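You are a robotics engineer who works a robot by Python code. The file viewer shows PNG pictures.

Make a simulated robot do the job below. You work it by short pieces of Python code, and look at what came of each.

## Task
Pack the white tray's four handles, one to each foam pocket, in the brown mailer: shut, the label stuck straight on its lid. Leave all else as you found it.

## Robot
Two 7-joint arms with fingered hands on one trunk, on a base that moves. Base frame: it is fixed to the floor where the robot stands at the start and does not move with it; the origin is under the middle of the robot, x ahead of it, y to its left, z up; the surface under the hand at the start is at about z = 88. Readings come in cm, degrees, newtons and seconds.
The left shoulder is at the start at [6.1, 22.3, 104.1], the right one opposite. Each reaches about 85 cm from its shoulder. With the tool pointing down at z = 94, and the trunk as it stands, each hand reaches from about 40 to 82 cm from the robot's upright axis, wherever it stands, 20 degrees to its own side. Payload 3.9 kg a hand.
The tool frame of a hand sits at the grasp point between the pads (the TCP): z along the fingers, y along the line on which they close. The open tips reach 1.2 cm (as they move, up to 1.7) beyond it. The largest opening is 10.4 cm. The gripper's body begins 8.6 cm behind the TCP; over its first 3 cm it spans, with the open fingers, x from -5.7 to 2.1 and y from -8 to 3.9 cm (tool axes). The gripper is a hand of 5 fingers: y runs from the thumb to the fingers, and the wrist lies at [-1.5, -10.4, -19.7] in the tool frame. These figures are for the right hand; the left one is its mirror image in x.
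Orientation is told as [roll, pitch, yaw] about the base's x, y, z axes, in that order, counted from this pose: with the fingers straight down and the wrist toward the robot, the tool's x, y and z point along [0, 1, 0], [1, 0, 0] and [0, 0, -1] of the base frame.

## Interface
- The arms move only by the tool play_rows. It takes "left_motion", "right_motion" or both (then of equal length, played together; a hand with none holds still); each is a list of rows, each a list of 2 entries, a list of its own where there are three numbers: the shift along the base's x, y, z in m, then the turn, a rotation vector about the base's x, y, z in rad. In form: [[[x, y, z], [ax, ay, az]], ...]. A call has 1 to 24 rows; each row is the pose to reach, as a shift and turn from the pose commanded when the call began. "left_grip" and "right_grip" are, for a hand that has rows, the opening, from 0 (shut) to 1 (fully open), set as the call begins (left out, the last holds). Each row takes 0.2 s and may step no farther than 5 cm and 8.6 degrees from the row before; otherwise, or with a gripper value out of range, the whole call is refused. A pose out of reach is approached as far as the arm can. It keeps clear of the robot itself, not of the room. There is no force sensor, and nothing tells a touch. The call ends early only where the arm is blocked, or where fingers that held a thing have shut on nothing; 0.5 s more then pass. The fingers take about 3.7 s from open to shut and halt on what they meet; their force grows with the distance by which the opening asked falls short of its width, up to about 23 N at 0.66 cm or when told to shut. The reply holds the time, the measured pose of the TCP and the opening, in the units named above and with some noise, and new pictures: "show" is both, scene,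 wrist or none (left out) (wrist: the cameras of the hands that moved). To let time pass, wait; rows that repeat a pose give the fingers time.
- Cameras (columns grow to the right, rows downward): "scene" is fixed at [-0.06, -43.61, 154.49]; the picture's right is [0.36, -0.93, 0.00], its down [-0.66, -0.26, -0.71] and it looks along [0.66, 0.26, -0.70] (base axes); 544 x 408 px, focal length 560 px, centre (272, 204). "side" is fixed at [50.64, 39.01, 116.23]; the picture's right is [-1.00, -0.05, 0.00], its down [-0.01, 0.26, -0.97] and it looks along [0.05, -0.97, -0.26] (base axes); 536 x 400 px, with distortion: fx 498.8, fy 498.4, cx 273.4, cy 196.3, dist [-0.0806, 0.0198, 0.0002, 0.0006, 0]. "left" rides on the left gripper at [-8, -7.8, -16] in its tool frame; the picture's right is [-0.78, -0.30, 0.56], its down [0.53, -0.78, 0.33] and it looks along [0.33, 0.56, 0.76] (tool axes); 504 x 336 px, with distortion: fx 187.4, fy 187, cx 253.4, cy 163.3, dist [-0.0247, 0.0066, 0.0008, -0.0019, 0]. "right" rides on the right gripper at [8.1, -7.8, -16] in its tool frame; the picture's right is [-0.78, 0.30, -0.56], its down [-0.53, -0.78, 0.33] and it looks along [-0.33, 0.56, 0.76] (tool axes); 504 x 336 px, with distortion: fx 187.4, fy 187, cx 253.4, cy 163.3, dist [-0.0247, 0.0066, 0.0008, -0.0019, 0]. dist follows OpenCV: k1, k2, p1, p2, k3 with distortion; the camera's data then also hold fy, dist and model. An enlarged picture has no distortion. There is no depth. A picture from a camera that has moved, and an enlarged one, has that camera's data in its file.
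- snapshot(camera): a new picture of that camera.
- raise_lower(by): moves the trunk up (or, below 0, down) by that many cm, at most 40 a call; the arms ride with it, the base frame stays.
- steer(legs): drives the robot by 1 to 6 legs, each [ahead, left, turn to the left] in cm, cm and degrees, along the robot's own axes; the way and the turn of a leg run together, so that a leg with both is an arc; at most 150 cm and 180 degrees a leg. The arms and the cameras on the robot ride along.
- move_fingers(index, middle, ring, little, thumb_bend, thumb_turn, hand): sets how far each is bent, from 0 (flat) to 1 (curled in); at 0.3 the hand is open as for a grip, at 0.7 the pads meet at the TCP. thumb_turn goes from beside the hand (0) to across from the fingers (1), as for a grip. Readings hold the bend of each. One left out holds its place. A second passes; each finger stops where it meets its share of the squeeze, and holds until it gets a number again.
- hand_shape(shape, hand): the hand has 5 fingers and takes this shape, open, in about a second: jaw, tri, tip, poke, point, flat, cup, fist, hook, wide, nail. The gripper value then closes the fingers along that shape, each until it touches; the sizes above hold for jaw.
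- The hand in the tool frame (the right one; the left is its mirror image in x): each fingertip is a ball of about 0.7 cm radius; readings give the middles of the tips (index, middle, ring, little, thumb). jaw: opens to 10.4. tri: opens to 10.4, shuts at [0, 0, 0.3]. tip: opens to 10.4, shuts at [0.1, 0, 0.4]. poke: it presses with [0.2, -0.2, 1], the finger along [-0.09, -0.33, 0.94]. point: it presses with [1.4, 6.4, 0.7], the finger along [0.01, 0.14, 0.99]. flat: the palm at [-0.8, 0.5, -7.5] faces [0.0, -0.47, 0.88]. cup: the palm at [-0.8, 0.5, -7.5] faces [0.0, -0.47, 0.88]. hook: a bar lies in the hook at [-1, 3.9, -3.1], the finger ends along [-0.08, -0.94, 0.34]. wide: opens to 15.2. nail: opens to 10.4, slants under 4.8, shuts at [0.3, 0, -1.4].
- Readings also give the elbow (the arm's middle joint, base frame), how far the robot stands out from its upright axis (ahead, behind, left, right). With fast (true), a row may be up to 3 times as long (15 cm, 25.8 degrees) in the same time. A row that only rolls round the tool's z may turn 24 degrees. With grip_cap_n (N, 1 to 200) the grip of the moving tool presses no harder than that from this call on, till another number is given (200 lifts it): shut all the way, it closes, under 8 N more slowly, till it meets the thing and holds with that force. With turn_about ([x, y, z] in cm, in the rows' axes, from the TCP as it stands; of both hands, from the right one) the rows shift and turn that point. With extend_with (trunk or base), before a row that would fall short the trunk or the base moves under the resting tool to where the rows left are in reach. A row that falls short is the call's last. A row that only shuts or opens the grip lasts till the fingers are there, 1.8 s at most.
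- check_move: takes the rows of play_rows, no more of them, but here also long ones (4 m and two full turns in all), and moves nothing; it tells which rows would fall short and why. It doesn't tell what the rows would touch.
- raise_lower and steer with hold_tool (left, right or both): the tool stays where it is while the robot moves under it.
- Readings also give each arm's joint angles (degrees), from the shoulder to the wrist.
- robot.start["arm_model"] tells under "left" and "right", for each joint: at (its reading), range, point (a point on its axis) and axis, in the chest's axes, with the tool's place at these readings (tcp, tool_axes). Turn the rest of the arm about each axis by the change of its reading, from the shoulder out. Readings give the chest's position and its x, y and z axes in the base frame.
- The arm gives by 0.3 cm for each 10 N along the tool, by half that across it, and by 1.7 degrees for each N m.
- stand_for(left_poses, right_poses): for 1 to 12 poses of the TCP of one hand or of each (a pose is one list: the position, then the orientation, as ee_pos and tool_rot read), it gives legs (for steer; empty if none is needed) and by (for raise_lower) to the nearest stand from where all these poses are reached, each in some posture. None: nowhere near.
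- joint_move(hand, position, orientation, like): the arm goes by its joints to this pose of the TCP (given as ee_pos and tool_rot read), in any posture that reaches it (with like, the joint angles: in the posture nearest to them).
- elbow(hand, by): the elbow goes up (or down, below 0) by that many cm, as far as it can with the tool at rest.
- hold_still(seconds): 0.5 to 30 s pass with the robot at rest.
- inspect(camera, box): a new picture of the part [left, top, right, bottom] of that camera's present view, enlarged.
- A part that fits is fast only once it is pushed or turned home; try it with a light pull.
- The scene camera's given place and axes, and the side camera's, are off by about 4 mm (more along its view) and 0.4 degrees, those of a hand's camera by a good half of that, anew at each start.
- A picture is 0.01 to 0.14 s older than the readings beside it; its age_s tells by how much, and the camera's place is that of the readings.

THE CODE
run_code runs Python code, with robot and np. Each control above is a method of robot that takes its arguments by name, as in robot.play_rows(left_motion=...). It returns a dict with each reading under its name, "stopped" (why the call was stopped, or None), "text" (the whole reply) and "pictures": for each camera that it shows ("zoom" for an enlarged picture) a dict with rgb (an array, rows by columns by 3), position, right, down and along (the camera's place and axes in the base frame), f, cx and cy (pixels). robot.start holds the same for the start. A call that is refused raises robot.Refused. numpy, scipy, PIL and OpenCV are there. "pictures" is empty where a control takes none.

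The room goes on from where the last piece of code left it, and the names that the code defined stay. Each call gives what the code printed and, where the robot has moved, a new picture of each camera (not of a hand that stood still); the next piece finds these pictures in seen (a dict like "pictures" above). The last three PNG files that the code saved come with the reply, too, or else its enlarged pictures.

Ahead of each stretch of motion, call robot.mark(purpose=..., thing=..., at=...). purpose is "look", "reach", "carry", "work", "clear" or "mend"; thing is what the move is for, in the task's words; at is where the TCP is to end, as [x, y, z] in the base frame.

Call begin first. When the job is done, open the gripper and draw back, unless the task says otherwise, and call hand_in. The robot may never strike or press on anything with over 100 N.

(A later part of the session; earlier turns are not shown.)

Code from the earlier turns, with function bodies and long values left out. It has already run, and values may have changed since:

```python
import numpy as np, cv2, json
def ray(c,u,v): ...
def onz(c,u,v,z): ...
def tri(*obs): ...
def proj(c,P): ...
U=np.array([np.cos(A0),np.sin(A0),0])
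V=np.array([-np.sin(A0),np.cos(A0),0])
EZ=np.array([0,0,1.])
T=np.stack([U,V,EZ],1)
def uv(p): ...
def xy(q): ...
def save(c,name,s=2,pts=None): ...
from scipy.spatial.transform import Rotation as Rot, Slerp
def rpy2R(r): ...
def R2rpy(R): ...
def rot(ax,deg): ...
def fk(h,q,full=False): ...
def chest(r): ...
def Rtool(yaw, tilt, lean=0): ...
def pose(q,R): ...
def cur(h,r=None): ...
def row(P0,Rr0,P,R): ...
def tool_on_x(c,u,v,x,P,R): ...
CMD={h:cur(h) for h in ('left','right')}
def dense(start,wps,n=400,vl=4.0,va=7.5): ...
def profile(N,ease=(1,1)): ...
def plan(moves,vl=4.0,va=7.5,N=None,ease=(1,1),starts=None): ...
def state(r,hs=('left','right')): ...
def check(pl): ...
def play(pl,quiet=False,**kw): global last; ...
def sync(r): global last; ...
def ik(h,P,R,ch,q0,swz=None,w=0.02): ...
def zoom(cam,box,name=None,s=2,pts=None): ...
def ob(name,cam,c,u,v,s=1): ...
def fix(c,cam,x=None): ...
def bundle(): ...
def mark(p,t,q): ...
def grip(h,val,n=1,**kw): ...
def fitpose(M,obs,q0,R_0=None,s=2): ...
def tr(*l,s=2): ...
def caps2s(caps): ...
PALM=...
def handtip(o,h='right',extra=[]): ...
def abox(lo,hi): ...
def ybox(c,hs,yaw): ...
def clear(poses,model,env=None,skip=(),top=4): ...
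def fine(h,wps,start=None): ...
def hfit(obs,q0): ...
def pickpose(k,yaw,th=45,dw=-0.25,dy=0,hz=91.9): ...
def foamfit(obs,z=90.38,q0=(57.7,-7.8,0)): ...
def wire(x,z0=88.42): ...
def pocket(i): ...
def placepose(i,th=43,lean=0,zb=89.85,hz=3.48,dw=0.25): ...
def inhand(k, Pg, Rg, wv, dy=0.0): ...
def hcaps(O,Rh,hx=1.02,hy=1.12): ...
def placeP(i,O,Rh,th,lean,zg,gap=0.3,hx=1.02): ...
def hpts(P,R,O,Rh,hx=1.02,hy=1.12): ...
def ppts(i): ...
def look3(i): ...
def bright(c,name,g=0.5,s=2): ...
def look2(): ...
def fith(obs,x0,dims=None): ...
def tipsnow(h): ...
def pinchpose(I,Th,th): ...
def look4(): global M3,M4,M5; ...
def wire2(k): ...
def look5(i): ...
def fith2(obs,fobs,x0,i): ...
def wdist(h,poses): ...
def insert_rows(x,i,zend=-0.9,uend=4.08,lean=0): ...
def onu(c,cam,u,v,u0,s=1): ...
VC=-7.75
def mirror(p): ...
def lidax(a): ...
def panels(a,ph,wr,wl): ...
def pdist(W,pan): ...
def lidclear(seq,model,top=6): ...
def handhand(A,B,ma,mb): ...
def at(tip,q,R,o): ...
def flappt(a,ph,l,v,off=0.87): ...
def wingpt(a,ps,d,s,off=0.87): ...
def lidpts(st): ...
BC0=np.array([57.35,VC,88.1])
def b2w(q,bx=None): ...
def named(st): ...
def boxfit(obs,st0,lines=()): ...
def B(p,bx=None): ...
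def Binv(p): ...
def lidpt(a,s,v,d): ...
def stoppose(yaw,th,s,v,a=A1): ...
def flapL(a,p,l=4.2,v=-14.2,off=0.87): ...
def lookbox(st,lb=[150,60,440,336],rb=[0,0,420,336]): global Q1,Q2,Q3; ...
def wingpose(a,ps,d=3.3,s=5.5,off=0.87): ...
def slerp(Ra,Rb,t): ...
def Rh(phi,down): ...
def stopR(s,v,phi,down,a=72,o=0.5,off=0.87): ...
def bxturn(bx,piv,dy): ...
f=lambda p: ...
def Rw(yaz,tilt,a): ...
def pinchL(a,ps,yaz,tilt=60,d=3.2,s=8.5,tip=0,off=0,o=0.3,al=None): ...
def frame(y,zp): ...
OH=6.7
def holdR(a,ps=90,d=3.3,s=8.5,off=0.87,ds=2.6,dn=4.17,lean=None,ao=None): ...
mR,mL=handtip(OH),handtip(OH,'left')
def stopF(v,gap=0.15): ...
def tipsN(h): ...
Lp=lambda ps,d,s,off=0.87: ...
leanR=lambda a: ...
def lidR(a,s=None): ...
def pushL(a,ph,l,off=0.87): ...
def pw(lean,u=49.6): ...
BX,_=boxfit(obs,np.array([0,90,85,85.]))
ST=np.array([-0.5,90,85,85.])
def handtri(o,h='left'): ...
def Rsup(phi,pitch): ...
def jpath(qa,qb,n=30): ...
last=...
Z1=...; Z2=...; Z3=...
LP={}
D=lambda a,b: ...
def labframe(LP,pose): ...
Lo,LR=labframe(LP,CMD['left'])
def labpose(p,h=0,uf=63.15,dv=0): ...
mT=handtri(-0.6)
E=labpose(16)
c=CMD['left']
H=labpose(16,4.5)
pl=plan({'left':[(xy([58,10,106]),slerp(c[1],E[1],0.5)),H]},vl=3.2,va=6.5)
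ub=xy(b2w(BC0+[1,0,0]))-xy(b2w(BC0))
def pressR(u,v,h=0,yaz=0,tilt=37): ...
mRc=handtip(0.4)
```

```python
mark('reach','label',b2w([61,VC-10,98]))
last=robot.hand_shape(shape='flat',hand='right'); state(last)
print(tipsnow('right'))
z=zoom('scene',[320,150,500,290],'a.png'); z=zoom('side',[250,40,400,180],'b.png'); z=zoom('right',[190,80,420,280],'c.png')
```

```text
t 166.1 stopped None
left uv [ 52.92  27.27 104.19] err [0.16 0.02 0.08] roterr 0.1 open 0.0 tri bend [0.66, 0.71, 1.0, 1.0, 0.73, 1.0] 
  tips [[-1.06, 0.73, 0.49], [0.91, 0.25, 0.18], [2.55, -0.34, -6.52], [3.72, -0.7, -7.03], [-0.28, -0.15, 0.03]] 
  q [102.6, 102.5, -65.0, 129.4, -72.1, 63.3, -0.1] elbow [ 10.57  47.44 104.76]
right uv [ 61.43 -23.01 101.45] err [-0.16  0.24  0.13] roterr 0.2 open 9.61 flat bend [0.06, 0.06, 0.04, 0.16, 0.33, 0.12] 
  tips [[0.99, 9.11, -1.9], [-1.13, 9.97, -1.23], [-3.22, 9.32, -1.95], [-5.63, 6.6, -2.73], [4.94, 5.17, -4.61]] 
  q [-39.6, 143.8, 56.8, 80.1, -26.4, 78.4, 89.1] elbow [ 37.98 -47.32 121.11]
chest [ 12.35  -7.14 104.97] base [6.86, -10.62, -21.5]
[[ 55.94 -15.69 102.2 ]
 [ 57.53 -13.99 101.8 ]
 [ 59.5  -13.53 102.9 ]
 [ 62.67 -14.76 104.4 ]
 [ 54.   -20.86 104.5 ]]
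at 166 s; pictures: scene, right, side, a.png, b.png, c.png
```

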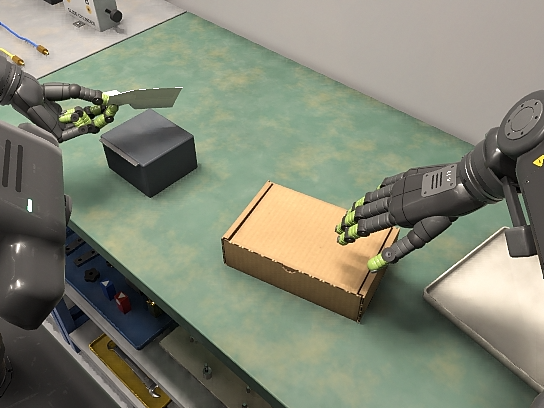

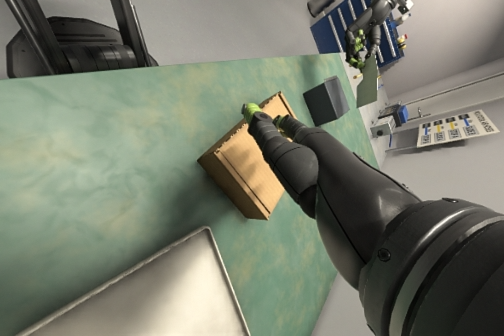

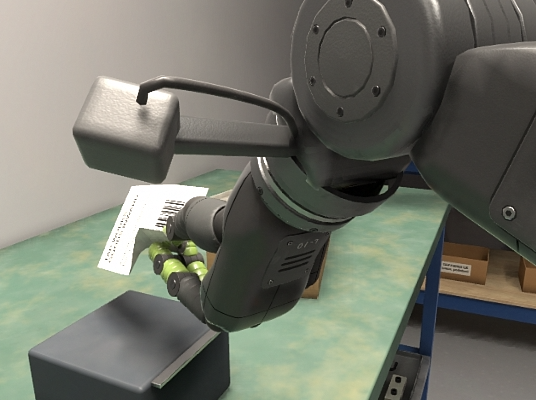

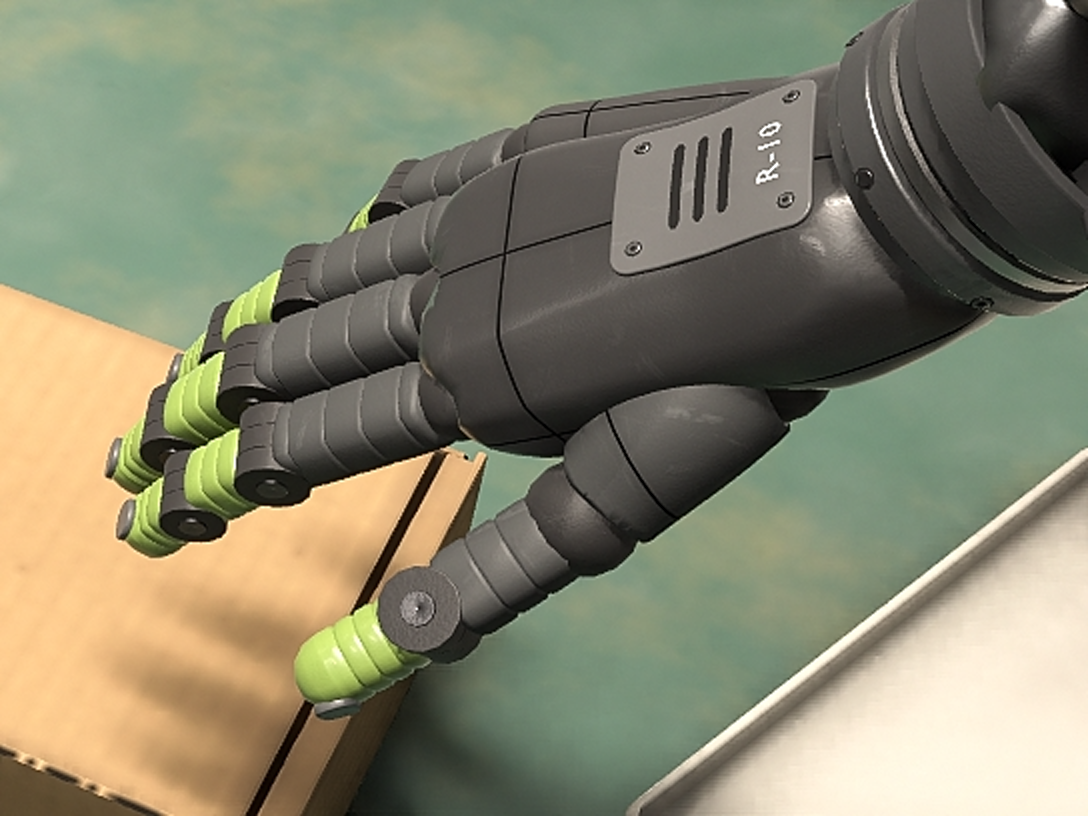

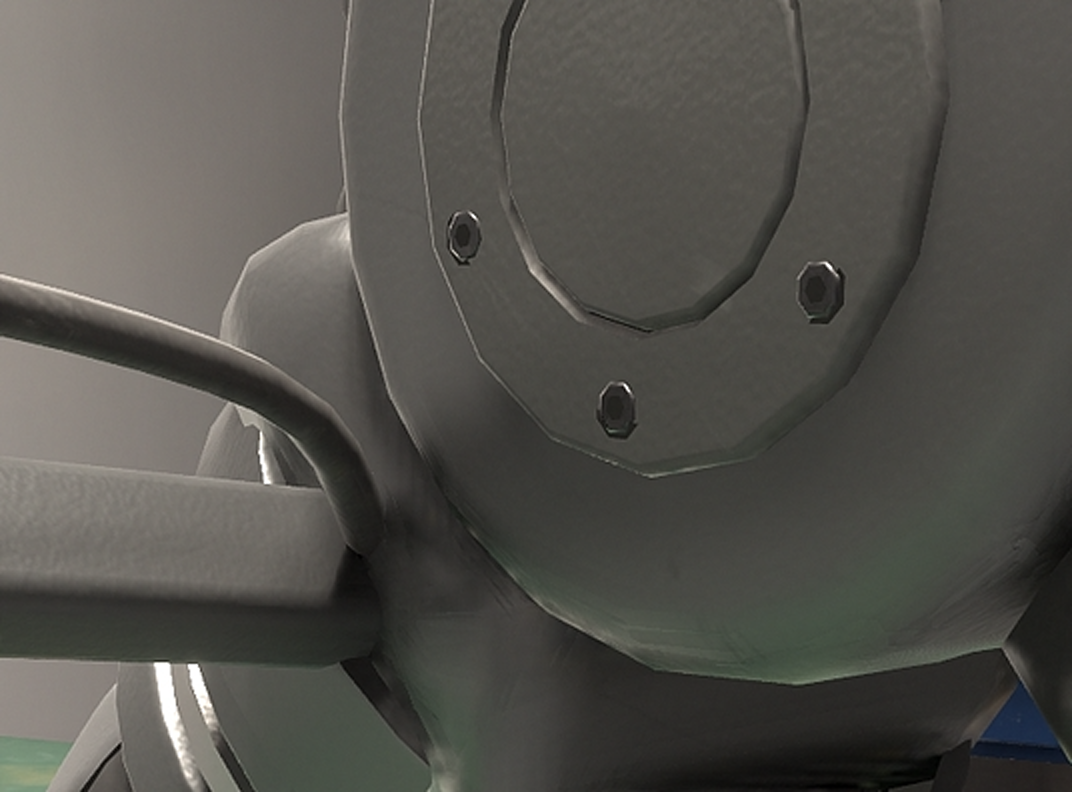

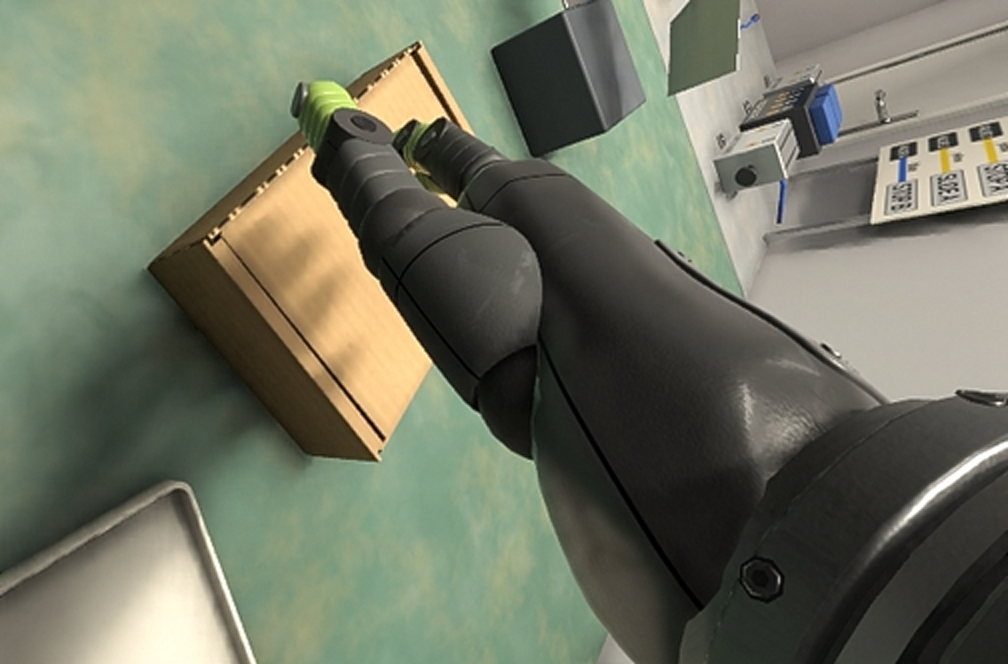

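```python
FT=np.array(last['right_fingertips'])
cc=[((x,3,-7.8),.9,tuple(t),.7,k) for x,t,k in zip((.9,-1.1,-3,-4.8),FT[:4],('index','middle','ring','little'))]+[((1.5,-3.3,-9.5),1.9,(3.6,0.5,-7.3),1.2,'tbase'),((3.6,0.5,-7.3),1.0,tuple(FT[4]),.8,'thumb')]
mF=caps2s(cc+PALM)
def flatR(u,v,h=0,el=22,yaz=90,roll=0):
    e,a=np.radians([el,yaz]); hz=np.array([np.cos(a),np.sin(a),0]); R=frame(np.cos(e)*hz+np.sin(e)*EZ,np.sin(e)*hz-np.cos(e)*EZ); R=rot(T@hz,-roll)@R
    return xy([u,VC+v,94.27+0.7+h])-R@FT[1],R
for yaz in (90,80):
    P_=[flatR(62.7,-9,4,yaz=yaz)]+[flatR(62.7,v,-0.4,yaz=yaz) for v in (0,3,-2.5)]+[flatR(u,v,-0.4,yaz=yaz) for u in (58,54) for v in (-2.5,3)]
    lidclear([(p,ST) for p in P_],mF,3); handhand([B(p) for p in P_[:4]],[labpose(16)]*4,mF,mT); check({'right':[B(p) for p in P_]})
pl=plan({'left':[(xy([58,10,106]),slerp(c[1],E[1],0.5)),H],'right':[B(flatR(62.7,-9,4,yaz=85))]},vl=3.2,va=6.5)
handhand(pl['left'],pl['right'],mT,mF)
LT={k:CMD['left'][1].T@(xy(p)-CMD['left'][0]) for k,p in LP.items()}
print('lowest label z',[round(min((P+R@t)[2] for t in LT.values()),1) for P,R in pl['left']])
if check(pl):
    mark('carry','label',uv(H[0]))
    r=play(pl)
    def looklab(sb=[240,130,390,280],lb=[210,120,400,260],db=[190,130,370,290]):
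        global Z1,Z2,Z3
        Z1=zoom('scene',sb); Z2=zoom('left',lb); Z3=zoom('side',db)
        tg=xy(b2w([[u,VC+v,94.3] for u in (51.72,63.15) for v in (-3.82,3.82)]+[named(ST)[k] for k in ('FLt','FRt','BLt','BRt')]))
        for z,cam,nm in ((Z1,'scene','a.png'),(Z2,'left','b.png'),(Z3,'side','c.png')): save(fix(z,cam),nm,2,tg)
    looklab()
```

```text
[('lid', (-0.37, 'middle', 1)), ('back', (0.28, 'ring', 3)), ('flap', (0.63, 'index', 7))]
hand-hand (3.1, 'thumb', 'ttip', 2)
8 rows: right hand would fall short: row 2, 3, 4 (row 2: joint 1, 2 at its end (1 is at the shoulder); short by 3.5 cm and 0.0 degrees; another posture of the arm reaches the last pose; with extend_with the robot looks for a place from which the rows are in reach)
[('lid', (-0.37, 'middle', 1)), ('back', (0.22, 'ring', 3)), ('flap', (0.51, 'index', 7))]
hand-hand (1.8, 'thumb', 'ttip', 2)
8 rows: every row is in reach
hand-hand (11.1, 'mtip', 'index', 13)
lowest label z [np.float64(99.8), np.float64(100.2), np.float64(100.6), np.float64(100.9), np.float64(101.1), np.float64(101.3), np.float64(101.5), np.float64(101.5), np.float64(101.2), np.float64(100.8), np.float64(100.3), np.float64(99.6), np.float64(99.1), np.float64(98.8)]
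14 rows: every row is in reach
t 170.1 stopped None
left uv [ 55.63  -8.2  101.34] err [-0.07  0.03 -0.06] roterr 0.2 open 0.0 tri bend [0.66, 0.71, 1.0, 1.0, 0.72, 1.0] 
  tips [[-1.17, 1.0, 0.43], [0.91, 0.25, 0.18], [2.55, -0.34, -6.52], [3.72, -0.7, -7.03], [-0.2, -0.08, 0.07]] 
  q [133.8, -6.5, -100.5, 105.2, -92.3, 115.1, 71.6] elbow [ 43.45   9.57 121.61]
right uv [ 67.62 -23.87  94.13] err [0.06 0.08 0.04] roterr 0.3 open 0.02 flat bend [0.0, 0.0, 0.0, 0.01, 0.7, 0.0] 
  tips [[1.17, 9.66, -2.58], [-1.11, 10.65, -1.96], [-3.32, 9.67, -2.39], [-5.49, 7.43, -3.57], [4.0, 5.78, -4.75]] 
  q [-60.5, 142.3, 60.3, 61.3, -8.6, 77.8, 88.4] elbow [ 42.34 -47.89 112.15]
chest [ 12.53  -7.3  104.78] base [6.86, -10.62, -21.5]
at 170 s; pictures: scene, right, left, side, a.png, b.png, c.png
```

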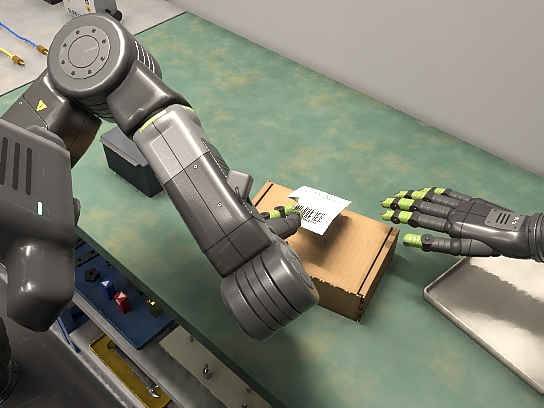

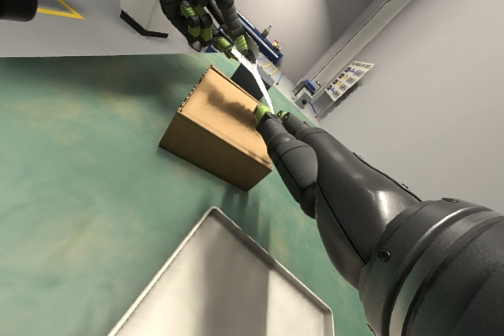

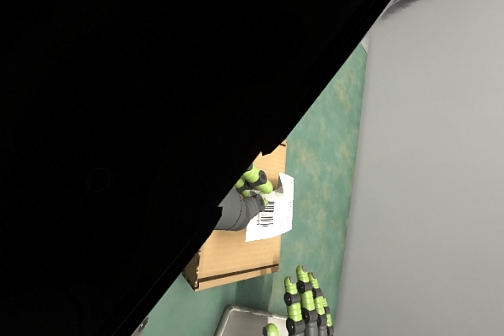

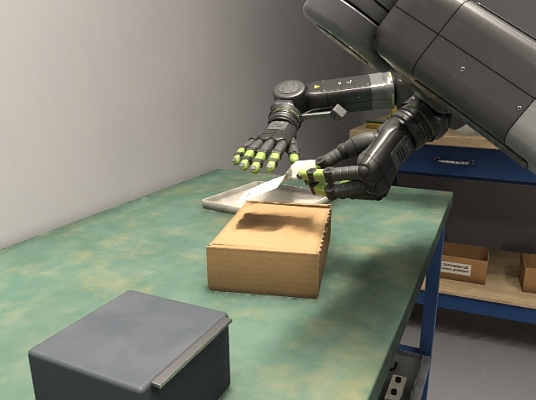

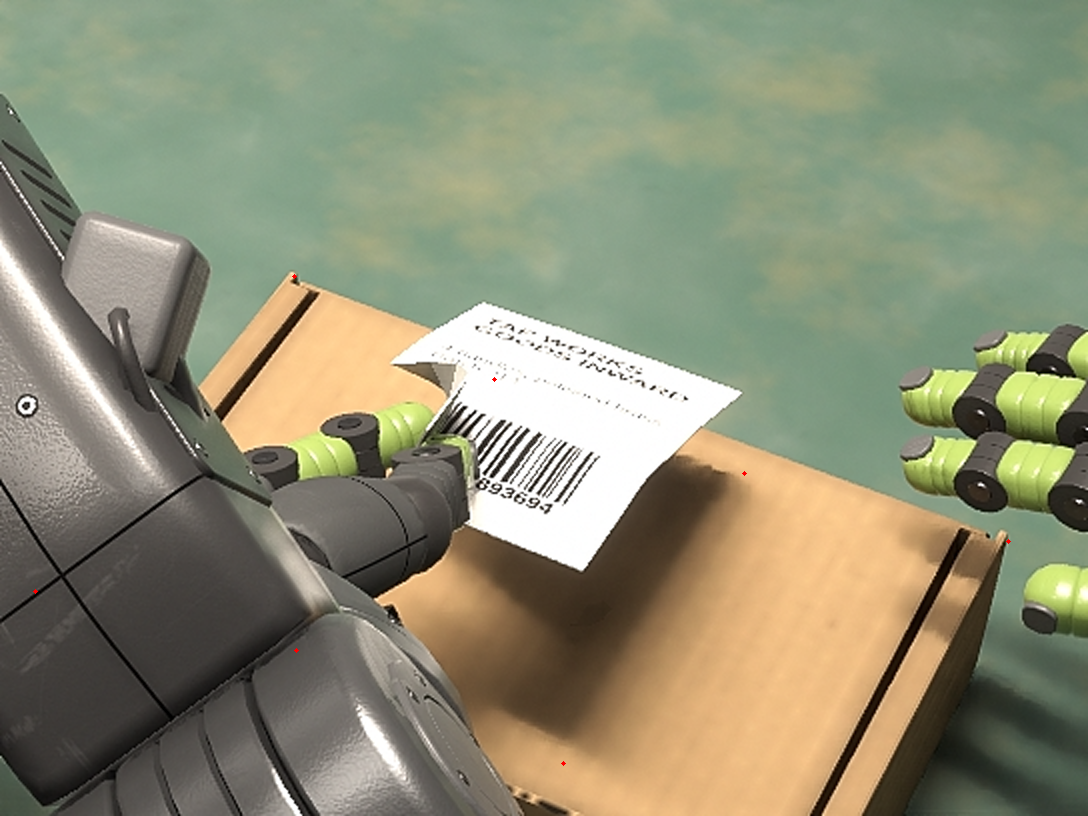

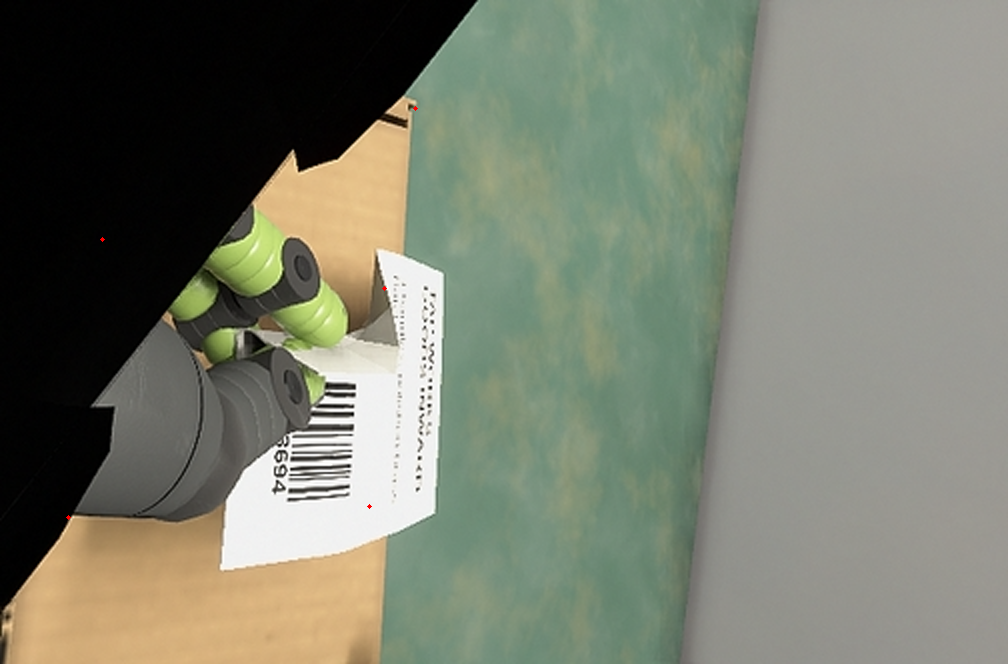

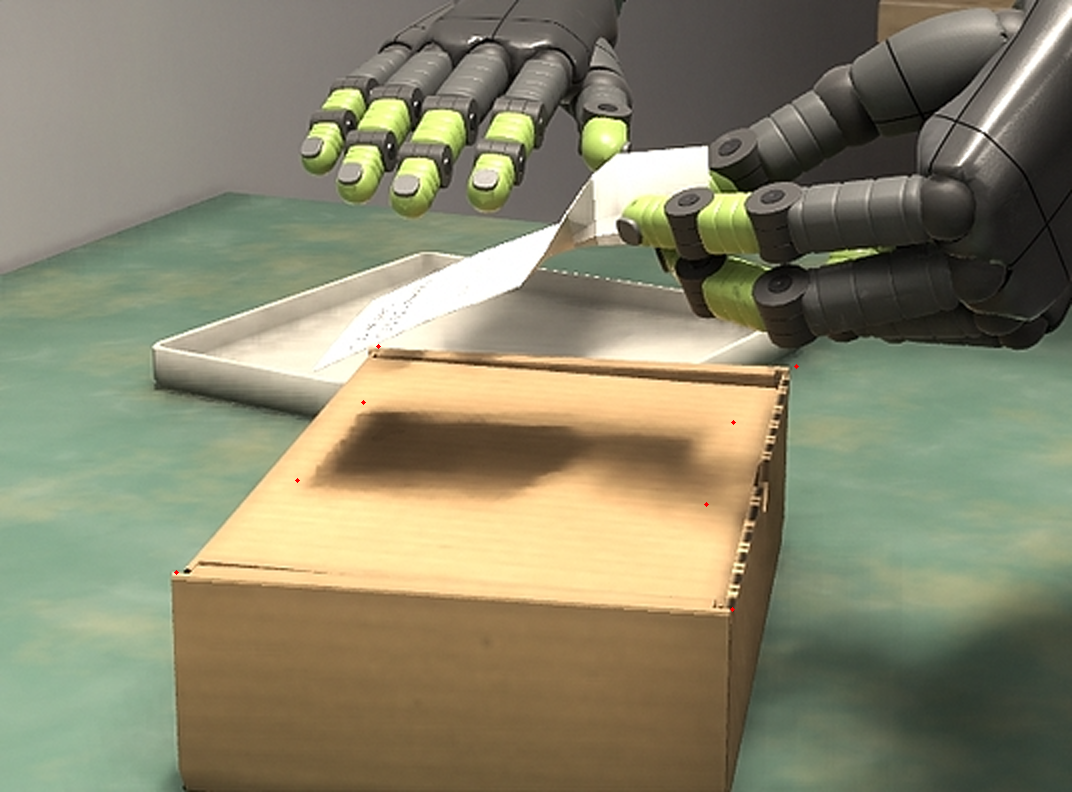

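```python
def N_(p): return uv(Binv((xy(p),np.eye(3)))[0])
obs=[('scene',Z1,'BLt',291,273),('scene',Z1,'BRt',1007,535),('side',Z3,'BLt',171,574),('side',Z3,'FLt',731,611),('side',Z3,'FRt',791,368),('side',Z3,'BRt',371,348),('left',Z2,'BLt',416,102)]
BXo=BX.copy(); BX,_=boxfit(obs,np.array([0,90,85,85.]))
pts={'FR':((742,392),(436,513),(372,300)),'FL':((485,302),(444,272),(313,372)),'NR':((582,571),(220,571),None),'K1':((391,362),(377,250),(521,286))}
for k,(a,b,c_) in pts.items():
    l=[('scene',Z1,*a),('left',Z2,*b)]+([('side',Z3,*c_)] if c_ else [])
    p,e=tr(*l); LP[k]=p; print(k,(N_(p)-[0,VC,0]).round(2),np.round(e,2))
def camgap(pose,pts_):
    C=pose[0]+pose[1]@[-8.5,-8.5,-17]; a,b=pts_[3],pts_[5]; t=np.clip((C-a)@(b-a)/((b-a)@(b-a)),0,1); return np.linalg.norm(C-a-t*(b-a))
ch=chest(last); q0=np.array(last['left_joint angles']); b0=np.r_[last['robot x, y, heading'][:2],0]
def chm(du,dv,dy,dz=0):
    Rz=rot(EZ,dy); return b0+du*U+dv*V+Rz@(ch[0]-b0)+[0,0,dz],Rz@ch[1]
q,er,p_=ik('left',*CMD['left'],ch,q0); print('now',q.round(0),camgap(CMD['left'],p_))
for mv in ((0,0,0,0),(0,0,0,12),(0,-12,15,0),(-3,-18,22,0),(-5,-24,28,0)):
    print(mv)
    for z_ in (100,108,116,124,132,140):
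        q,er,p_=ik('left',*E,chm(*mv),q0,swz=z_,w=0.003)
        if er<0.1: print('  ',q.round(0),uv(p_[3]).round(0),'gap %.1f'%camgap(E,p_))
z=zoom('scene',[170,120,340,340],'a.png'); z=zoom('side',[330,0,536,200],'b.png')
```

```text
box [ 2.81  0.28 13.86] lid,flap,wR,wL [-0. 90. 85. 85.] rms 0.47
FR [62.62 -3.62 97.65] [0.08 0.09 0.03]
FL [62.53  3.98 97.56] [0.14 0.13 0.06]
NR [ 52.04  -3.74 100.89] [0.04 0.04]
K1 [ 56.74   3.85 100.22] [0.1  0.06 0.06]
now [ 134.   -7. -101.  104.  -92.  115.   71.] 4.03215706019102
(0, 0, 0, 0)
   [ 127.   -9. -103.  106.  -97.  115.   76.] [ 45.   9. 118.] gap 3.4
   [ 127.   -9. -103.  106.  -97.  115.   76.] [ 45.   9. 118.] gap 3.3
   [ 141.  -13. -113.  106.  -86.  100.   76.] [ 41.   6. 124.] gap 3.5
   [ 160.  -23. -124.  106.  -70.   78.   72.] [ 32.   1. 129.] gap 6.3
(0, 0, 0, 12)
   [ 109.  -12. -112.  104. -110.  115.   83.] [ 48.   7. 120.] gap 2.1
   [ 117.  -15. -118.  104. -103.  107.   86.] [ 46.   5. 124.] gap 1.6
   [ 130.  -23. -126.  104.  -91.   91.   88.] [ 43.   1. 130.] gap 3.4
(0, -12, 15, 0)
   [ 121.   -0.  -99.  115. -112.  115.   64.] [ 40.  10. 115.] gap 5.1
   [ 122.   -0. -100.  115. -111.  114.   64.] [ 40.  10. 116.] gap 5.0
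   [ 140.   -5. -112.  115.  -99.   95.   70.] [ 36.   6. 124.] gap 4.9
   [ 169.  -23. -129.  115.  -78.   59.   69.] [ 25.  -7. 131.] gap 8.6
   [ 170.  -23. -130.  115.  -78.   59.   68.] [ 25.  -7. 131.] gap 8.6
(-3, -18, 22, 0)
   [ 110.    5.  -92.  112. -129.  115.   46.] [ 34.  11. 110.] gap 7.5
   [ 122.    3. -103.  112. -119.  104.   53.] [ 33.   9. 116.] gap 6.7
   [ 140.   -3. -117.  112. -106.   86.   61.] [ 30.   4. 124.] gap 6.8
   [ 167.  -23. -136.  112.  -85.   51.   64.] [ 22. -10. 131.] gap 9.5
   [ 167.  -23. -136.  112.  -85.   50.   64.] [ 22. -10. 131.] gap 9.5
(-5, -24, 28, 0)
   [  95.    7.  -79.  107. -149.  115.   23.] [ 28.   9. 102.] gap 9.5
   [ 107.    8.  -91.  107. -136.  107.   34.] [ 27.   9. 108.] gap 8.8
   [ 123.    5. -105.  107. -123.   94.   45.] [ 26.   7. 116.] gap 8.2
   [ 140.   -2. -121.  107. -110.   77.   54.] [ 24.   1. 124.] gap 8.3
   [ 164.  -23. -142.  107.  -91.   43.   61.] [ 20. -14. 130.] gap 10.1
   [ 164.  -23. -142.  107.  -91.   43.   61.] [ 20. -14. 130.] gap 10.0
at 170 s; pictures: a.png, b.png
```

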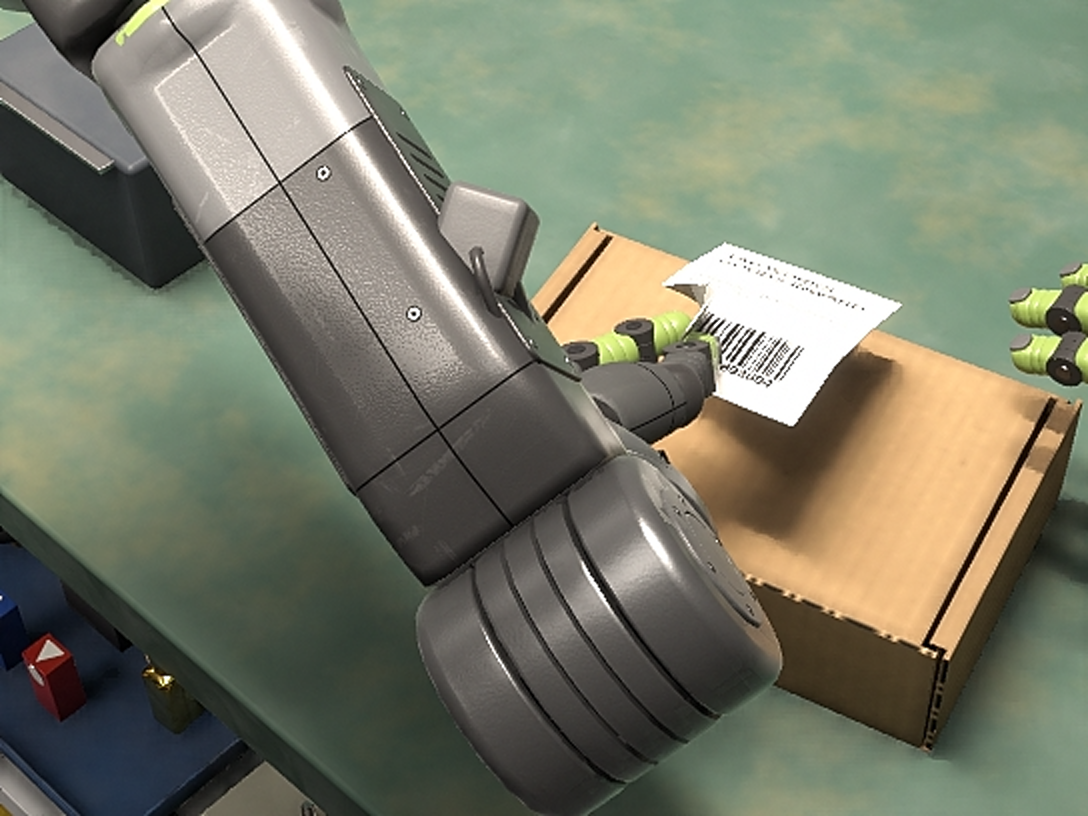

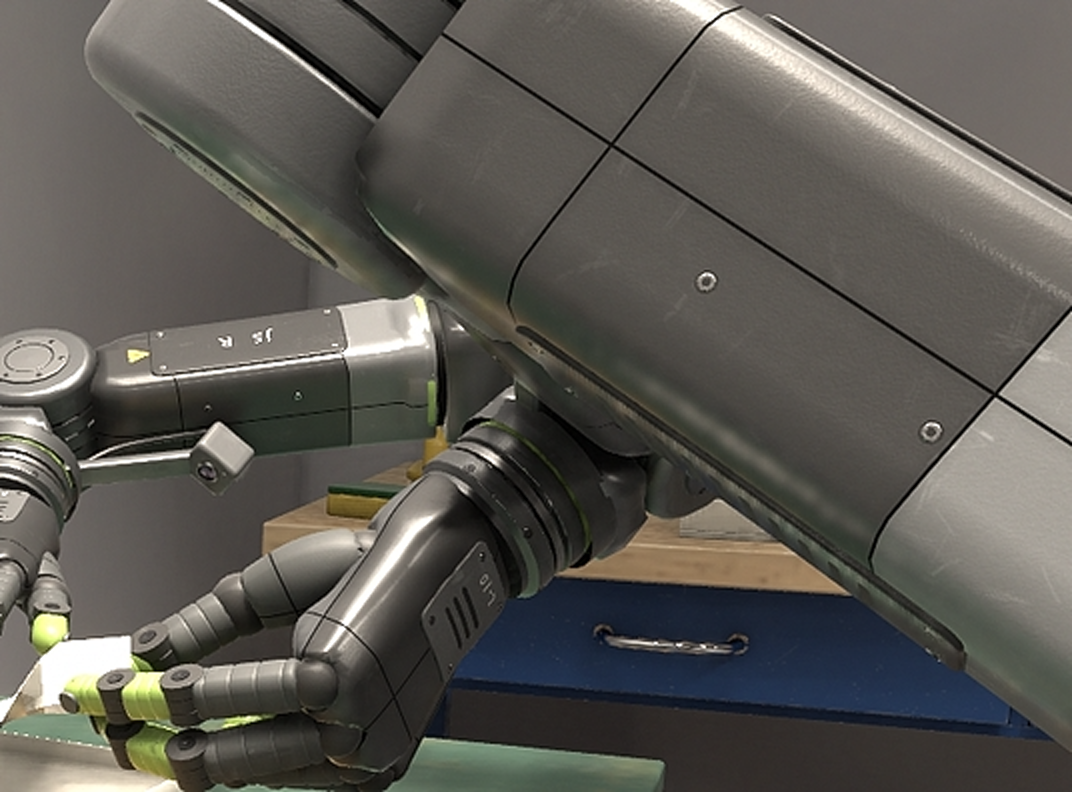

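```python
mark('mend','label',uv(CMD['left'][0]))
keep=dict(CMD)
last=robot.steer(legs=[[-6.5,-18.0,23]],hold_tool='both'); print(last['stopped']); state(last)
ch=chest(last); q,er,p_=ik('left',*CMD['left'],ch,np.array(last['left_joint angles'])); print('gap',camgap(CMD['left'],p_))
looklab()
```

```text
None
t 174.5 stopped None
left uv [ 55.52  -8.02 101.49] err [-0.18  0.21  0.09] roterr 0.2 open 0.0 tri bend [0.64, 0.71, 1.0, 1.0, 0.72, 1.0] 
  tips [[-1.08, 0.74, 0.65], [0.93, 0.38, 0.25], [2.55, -0.34, -6.52], [3.72, -0.7, -7.03], [-0.06, -0.1, 0.07]] 
  q [133.1, 4.4, -103.5, 111.5, -110.1, 98.3, 51.1] elbow [ 29.59   8.32 121.54]
right uv [ 67.5  -23.68  94.1 ] err [-0.07  0.27  0.01] roterr 0.4 open 0.02 flat bend [0.0, 0.0, 0.0, 0.01, 0.7, 0.0] 
  tips [[1.17, 9.66, -2.58], [-1.11, 10.65, -1.96], [-3.32, 9.67, -2.39], [-5.49, 7.43, -3.57], [4.0, 5.78, -4.75]] 
  q [-49.4, 126.2, 52.0, 83.2, -12.5, 53.7, 101.0] elbow [ 48.99 -60.06 113.41]
chest [  9.75 -25.23 104.73] base [-2.54, -27.02, 2.0]
gap 7.269273851825005
at 175 s; pictures: scene, side, a.png, b.png, c.png
```

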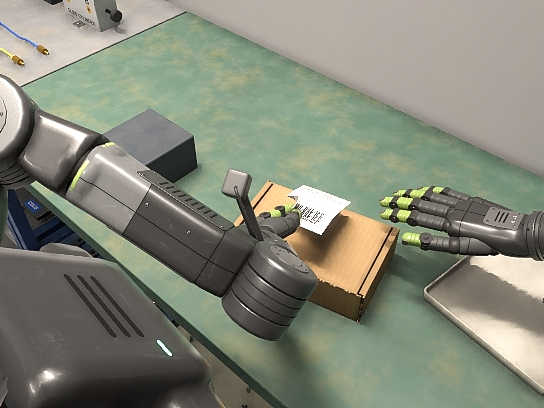

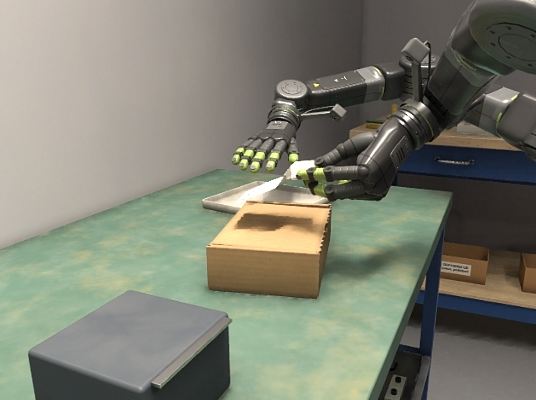

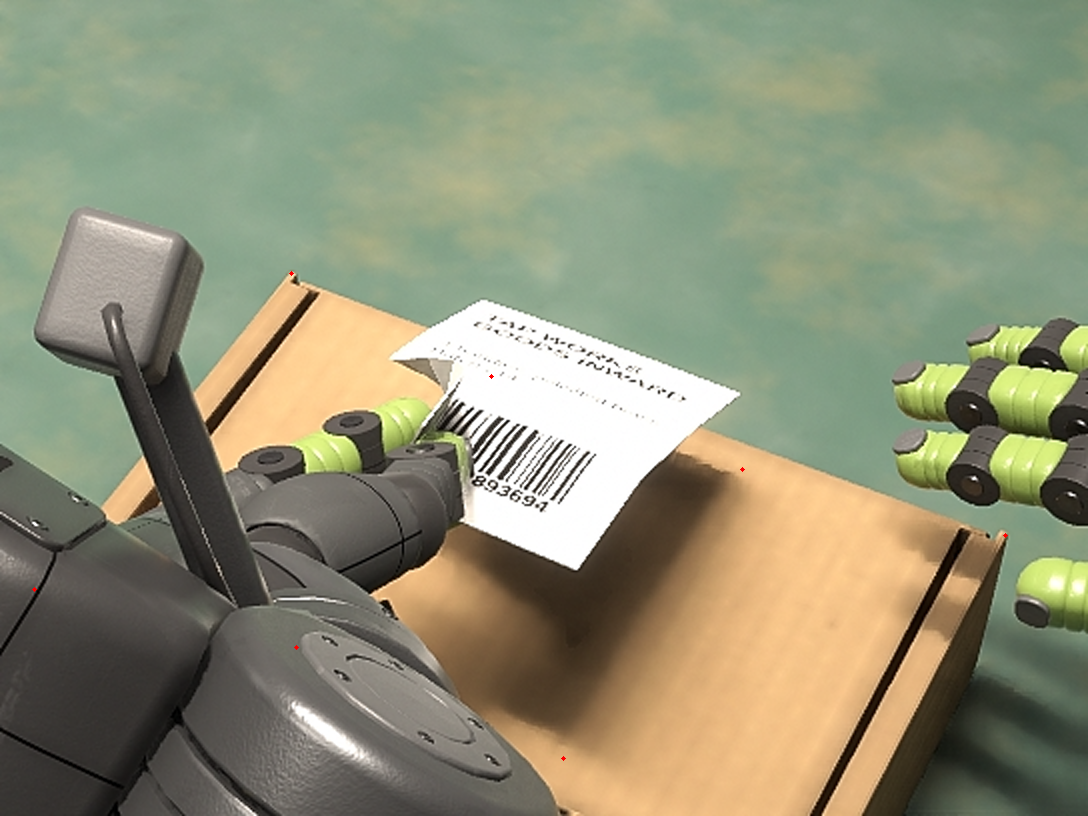

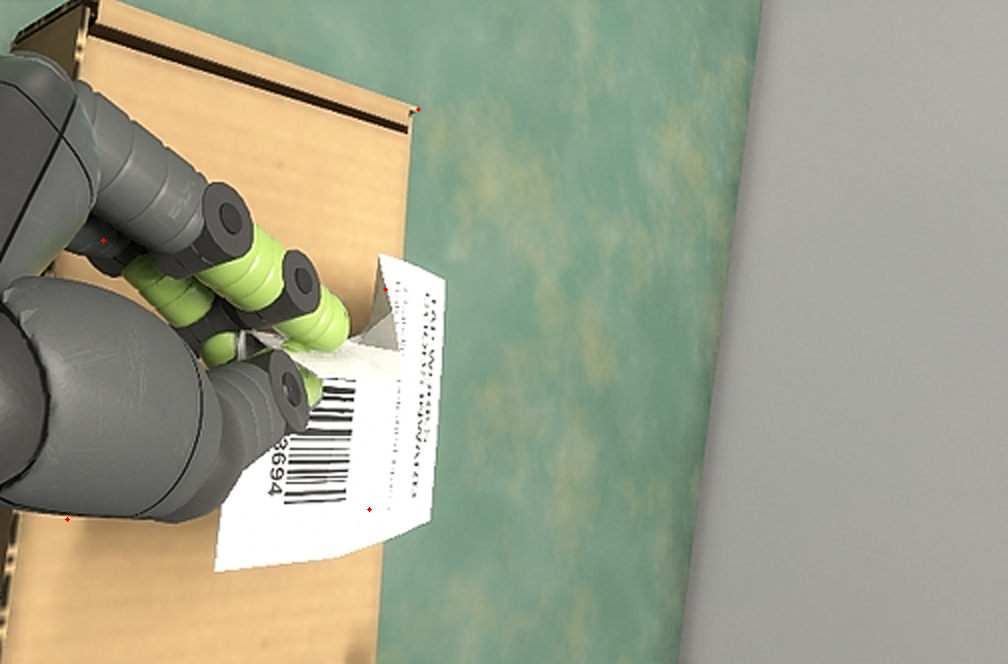

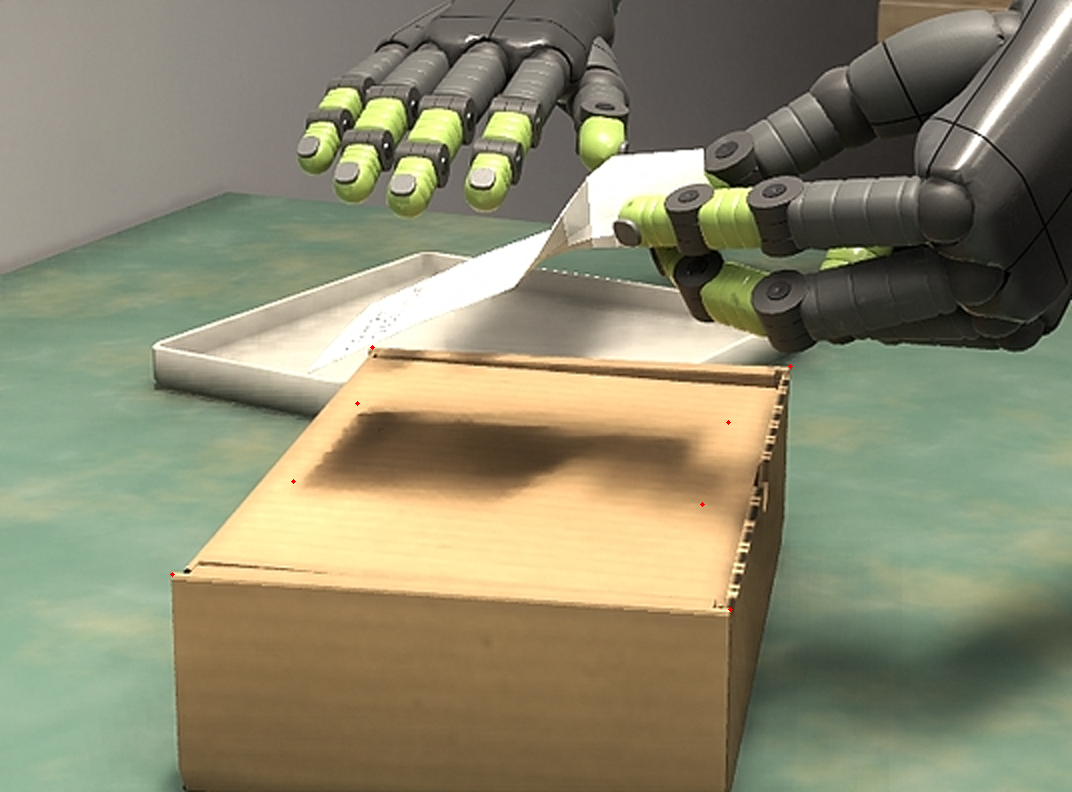

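```python
rs=[robot.snapshot(camera='scene') for _ in range(5)]
for h in CMD:
    if h+'_ee_pos' in rs[0]:
        cs=[cur(h,x) for x in rs+[last]]; CMD[h]=(np.mean([x[0] for x in cs],0),Rot.from_matrix([x[1] for x in cs]).mean().as_matrix())
    else: CMD[h]=cur(h,last)
    print(h,uv(CMD[h][0]-keep[h][0]))
pts={'FR':((740,394),(431,520),(364,307)),'FL':((482,298),(445,280),(308,373)),'NR':((579,571),(215,572),None),'K1':((389,357),(379,254),(517,287))}
for k,(a,b,c_) in pts.items():
    l=[('scene',Z1,*a),('left',Z2,*b)]+([('side',Z3,*c_)] if c_ else [])
    p,e=tr(*l); LP[k]=p; print(k,(N_(p)-[0,VC,0]).round(2),np.round(e,2))
FT=np.array(last['right_fingertips'])
cc=[((x,3,-7.8),.9,tuple(t),.7,k) for x,t,k in zip((.9,-1.1,-3,-4.8),FT[:4],('index','middle','ring','little'))]+[((1.5,-3.3,-9.5),1.9,(3.4,0.5,-7.3),1.2,'tbase'),((3.4,0.5,-7.3),1.0,tuple(FT[4]),.8,'thumb')]
mF=caps2s(cc+PALM)
ub=xy(b2w(BC0+[1,0,0]))-xy(b2w(BC0)); vb=np.cross(EZ,ub)
fl,fr=N_(LP['FL']),N_(LP['FR']); mid=(fl+fr)/2
dyaw=np.degrees(np.arctan2(fl[0]-fr[0],fl[1]-fr[1])); droll=np.degrees(np.arctan2(fl[2]-fr[2],7.6)); print('mid',mid,'dyaw',dyaw,'droll',droll)
P,R=CMD['left']; M=xy((LP['FL']+LP['FR'])/2); dR=rot(EZ,dyaw)@rot(ub,-droll)
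P1=M+dR@(P-M)+ub*(63.05-mid[0])+vb*(VC-mid[1])+[0,0,94.3-mid[2]]; R1=dR@R
wl=[(P1+[0,0,1.2],R1),(P1,R1),(P1-0.3*ub-[0,0,1.0],R1)]
lidclear([(Binv(wl[-1]),ST)],mT,3)
for e_ in (22,25,28): print(e_,[round(float((flatR(62,0,0,e_)[0]+flatR(62,0,0,e_)[1]@t)[2]-94.97),2) for t in FT])
wr=[B(flatR(62.6,-4,3.8,yaz=88)),B(flatR(62.6,0.3,2.2,yaz=88))]
pl=plan({'left':wl,'right':wr},vl=1.6); handhand(pl['left'],pl['right'],mT,mF)
if check(pl):
    mark('carry','label',uv(wl[-1][0]))
    r=play(pl); looklab(sb=[250,160,380,290],lb=[200,130,360,260],db=[200,160,350,280])
```

```text
left [-0.18  0.21  0.09]
right [-0.07  0.27  0.01]
FR [62.82 -3.57 97.41] [0.04 0.03 0.04]
FL [62.63  4.04 97.55] [0.08 0.04 0.05]
NR [ 52.14  -3.62 100.76] [0.03 0.03]
K1 [ 56.84   3.96 100.23] [0.1  0.04 0.07]
mid [62.72 -7.52 97.48] dyaw -1.3858847876776414 droll 1.0553292106684045
[('front', (0.8, 'curl', 0)), ('lid', (1.06, 'curl', 0)), ('flap', (1.06, 'curl', 0))]
22 [0.2, 0.0, 0.03, 0.29, 0.76]
25 [0.14, 0.0, -0.02, 0.1, 0.47]
28 [0.08, 0.0, -0.08, -0.09, 0.18]
hand-hand (5.5, 'ttip', 'thumb', 7)
8 rows: every row is in reach
t 176.5 stopped None
left uv [55.72 -7.91 97.06] err [ 0.18  0.02 -0.24] roterr 0.3 open 0.0 tri bend [0.64, 0.71, 1.0, 1.0, 0.72, 1.0] 
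  tips [[-1.08, 0.74, 0.65], [0.93, 0.38, 0.25], [2.55, -0.34, -6.52], [3.72, -0.7, -7.03], [-0.06, -0.1, 0.07]] 
  q [128.8, 3.9, -107.2, 114.2, -115.3, 96.4, 55.5] elbow [ 30.8    8.6  119.22]
right uv [ 66.12 -15.2   91.31] err [ 0.14 -0.11 -0.05] roterr 0.3 open 0.02 flat bend [0.0, 0.0, 0.0, 0.01, 0.7, 0.0] 
  tips [[1.17, 9.66, -2.58], [-1.11, 10.65, -1.96], [-3.32, 9.67, -2.39], [-5.49, 7.43, -3.57], [4.0, 5.78, -4.75]] 
  q [-55.9, 137.2, 54.2, 81.2, -7.7, 46.7, 98.2] elbow [ 51.78 -54.03 113.29]
chest [  9.84 -25.22 104.62] base [-2.54, -27.01, 2.0]
at 177 s; pictures: scene, right, left, side, a.png, b.png, c.png
```

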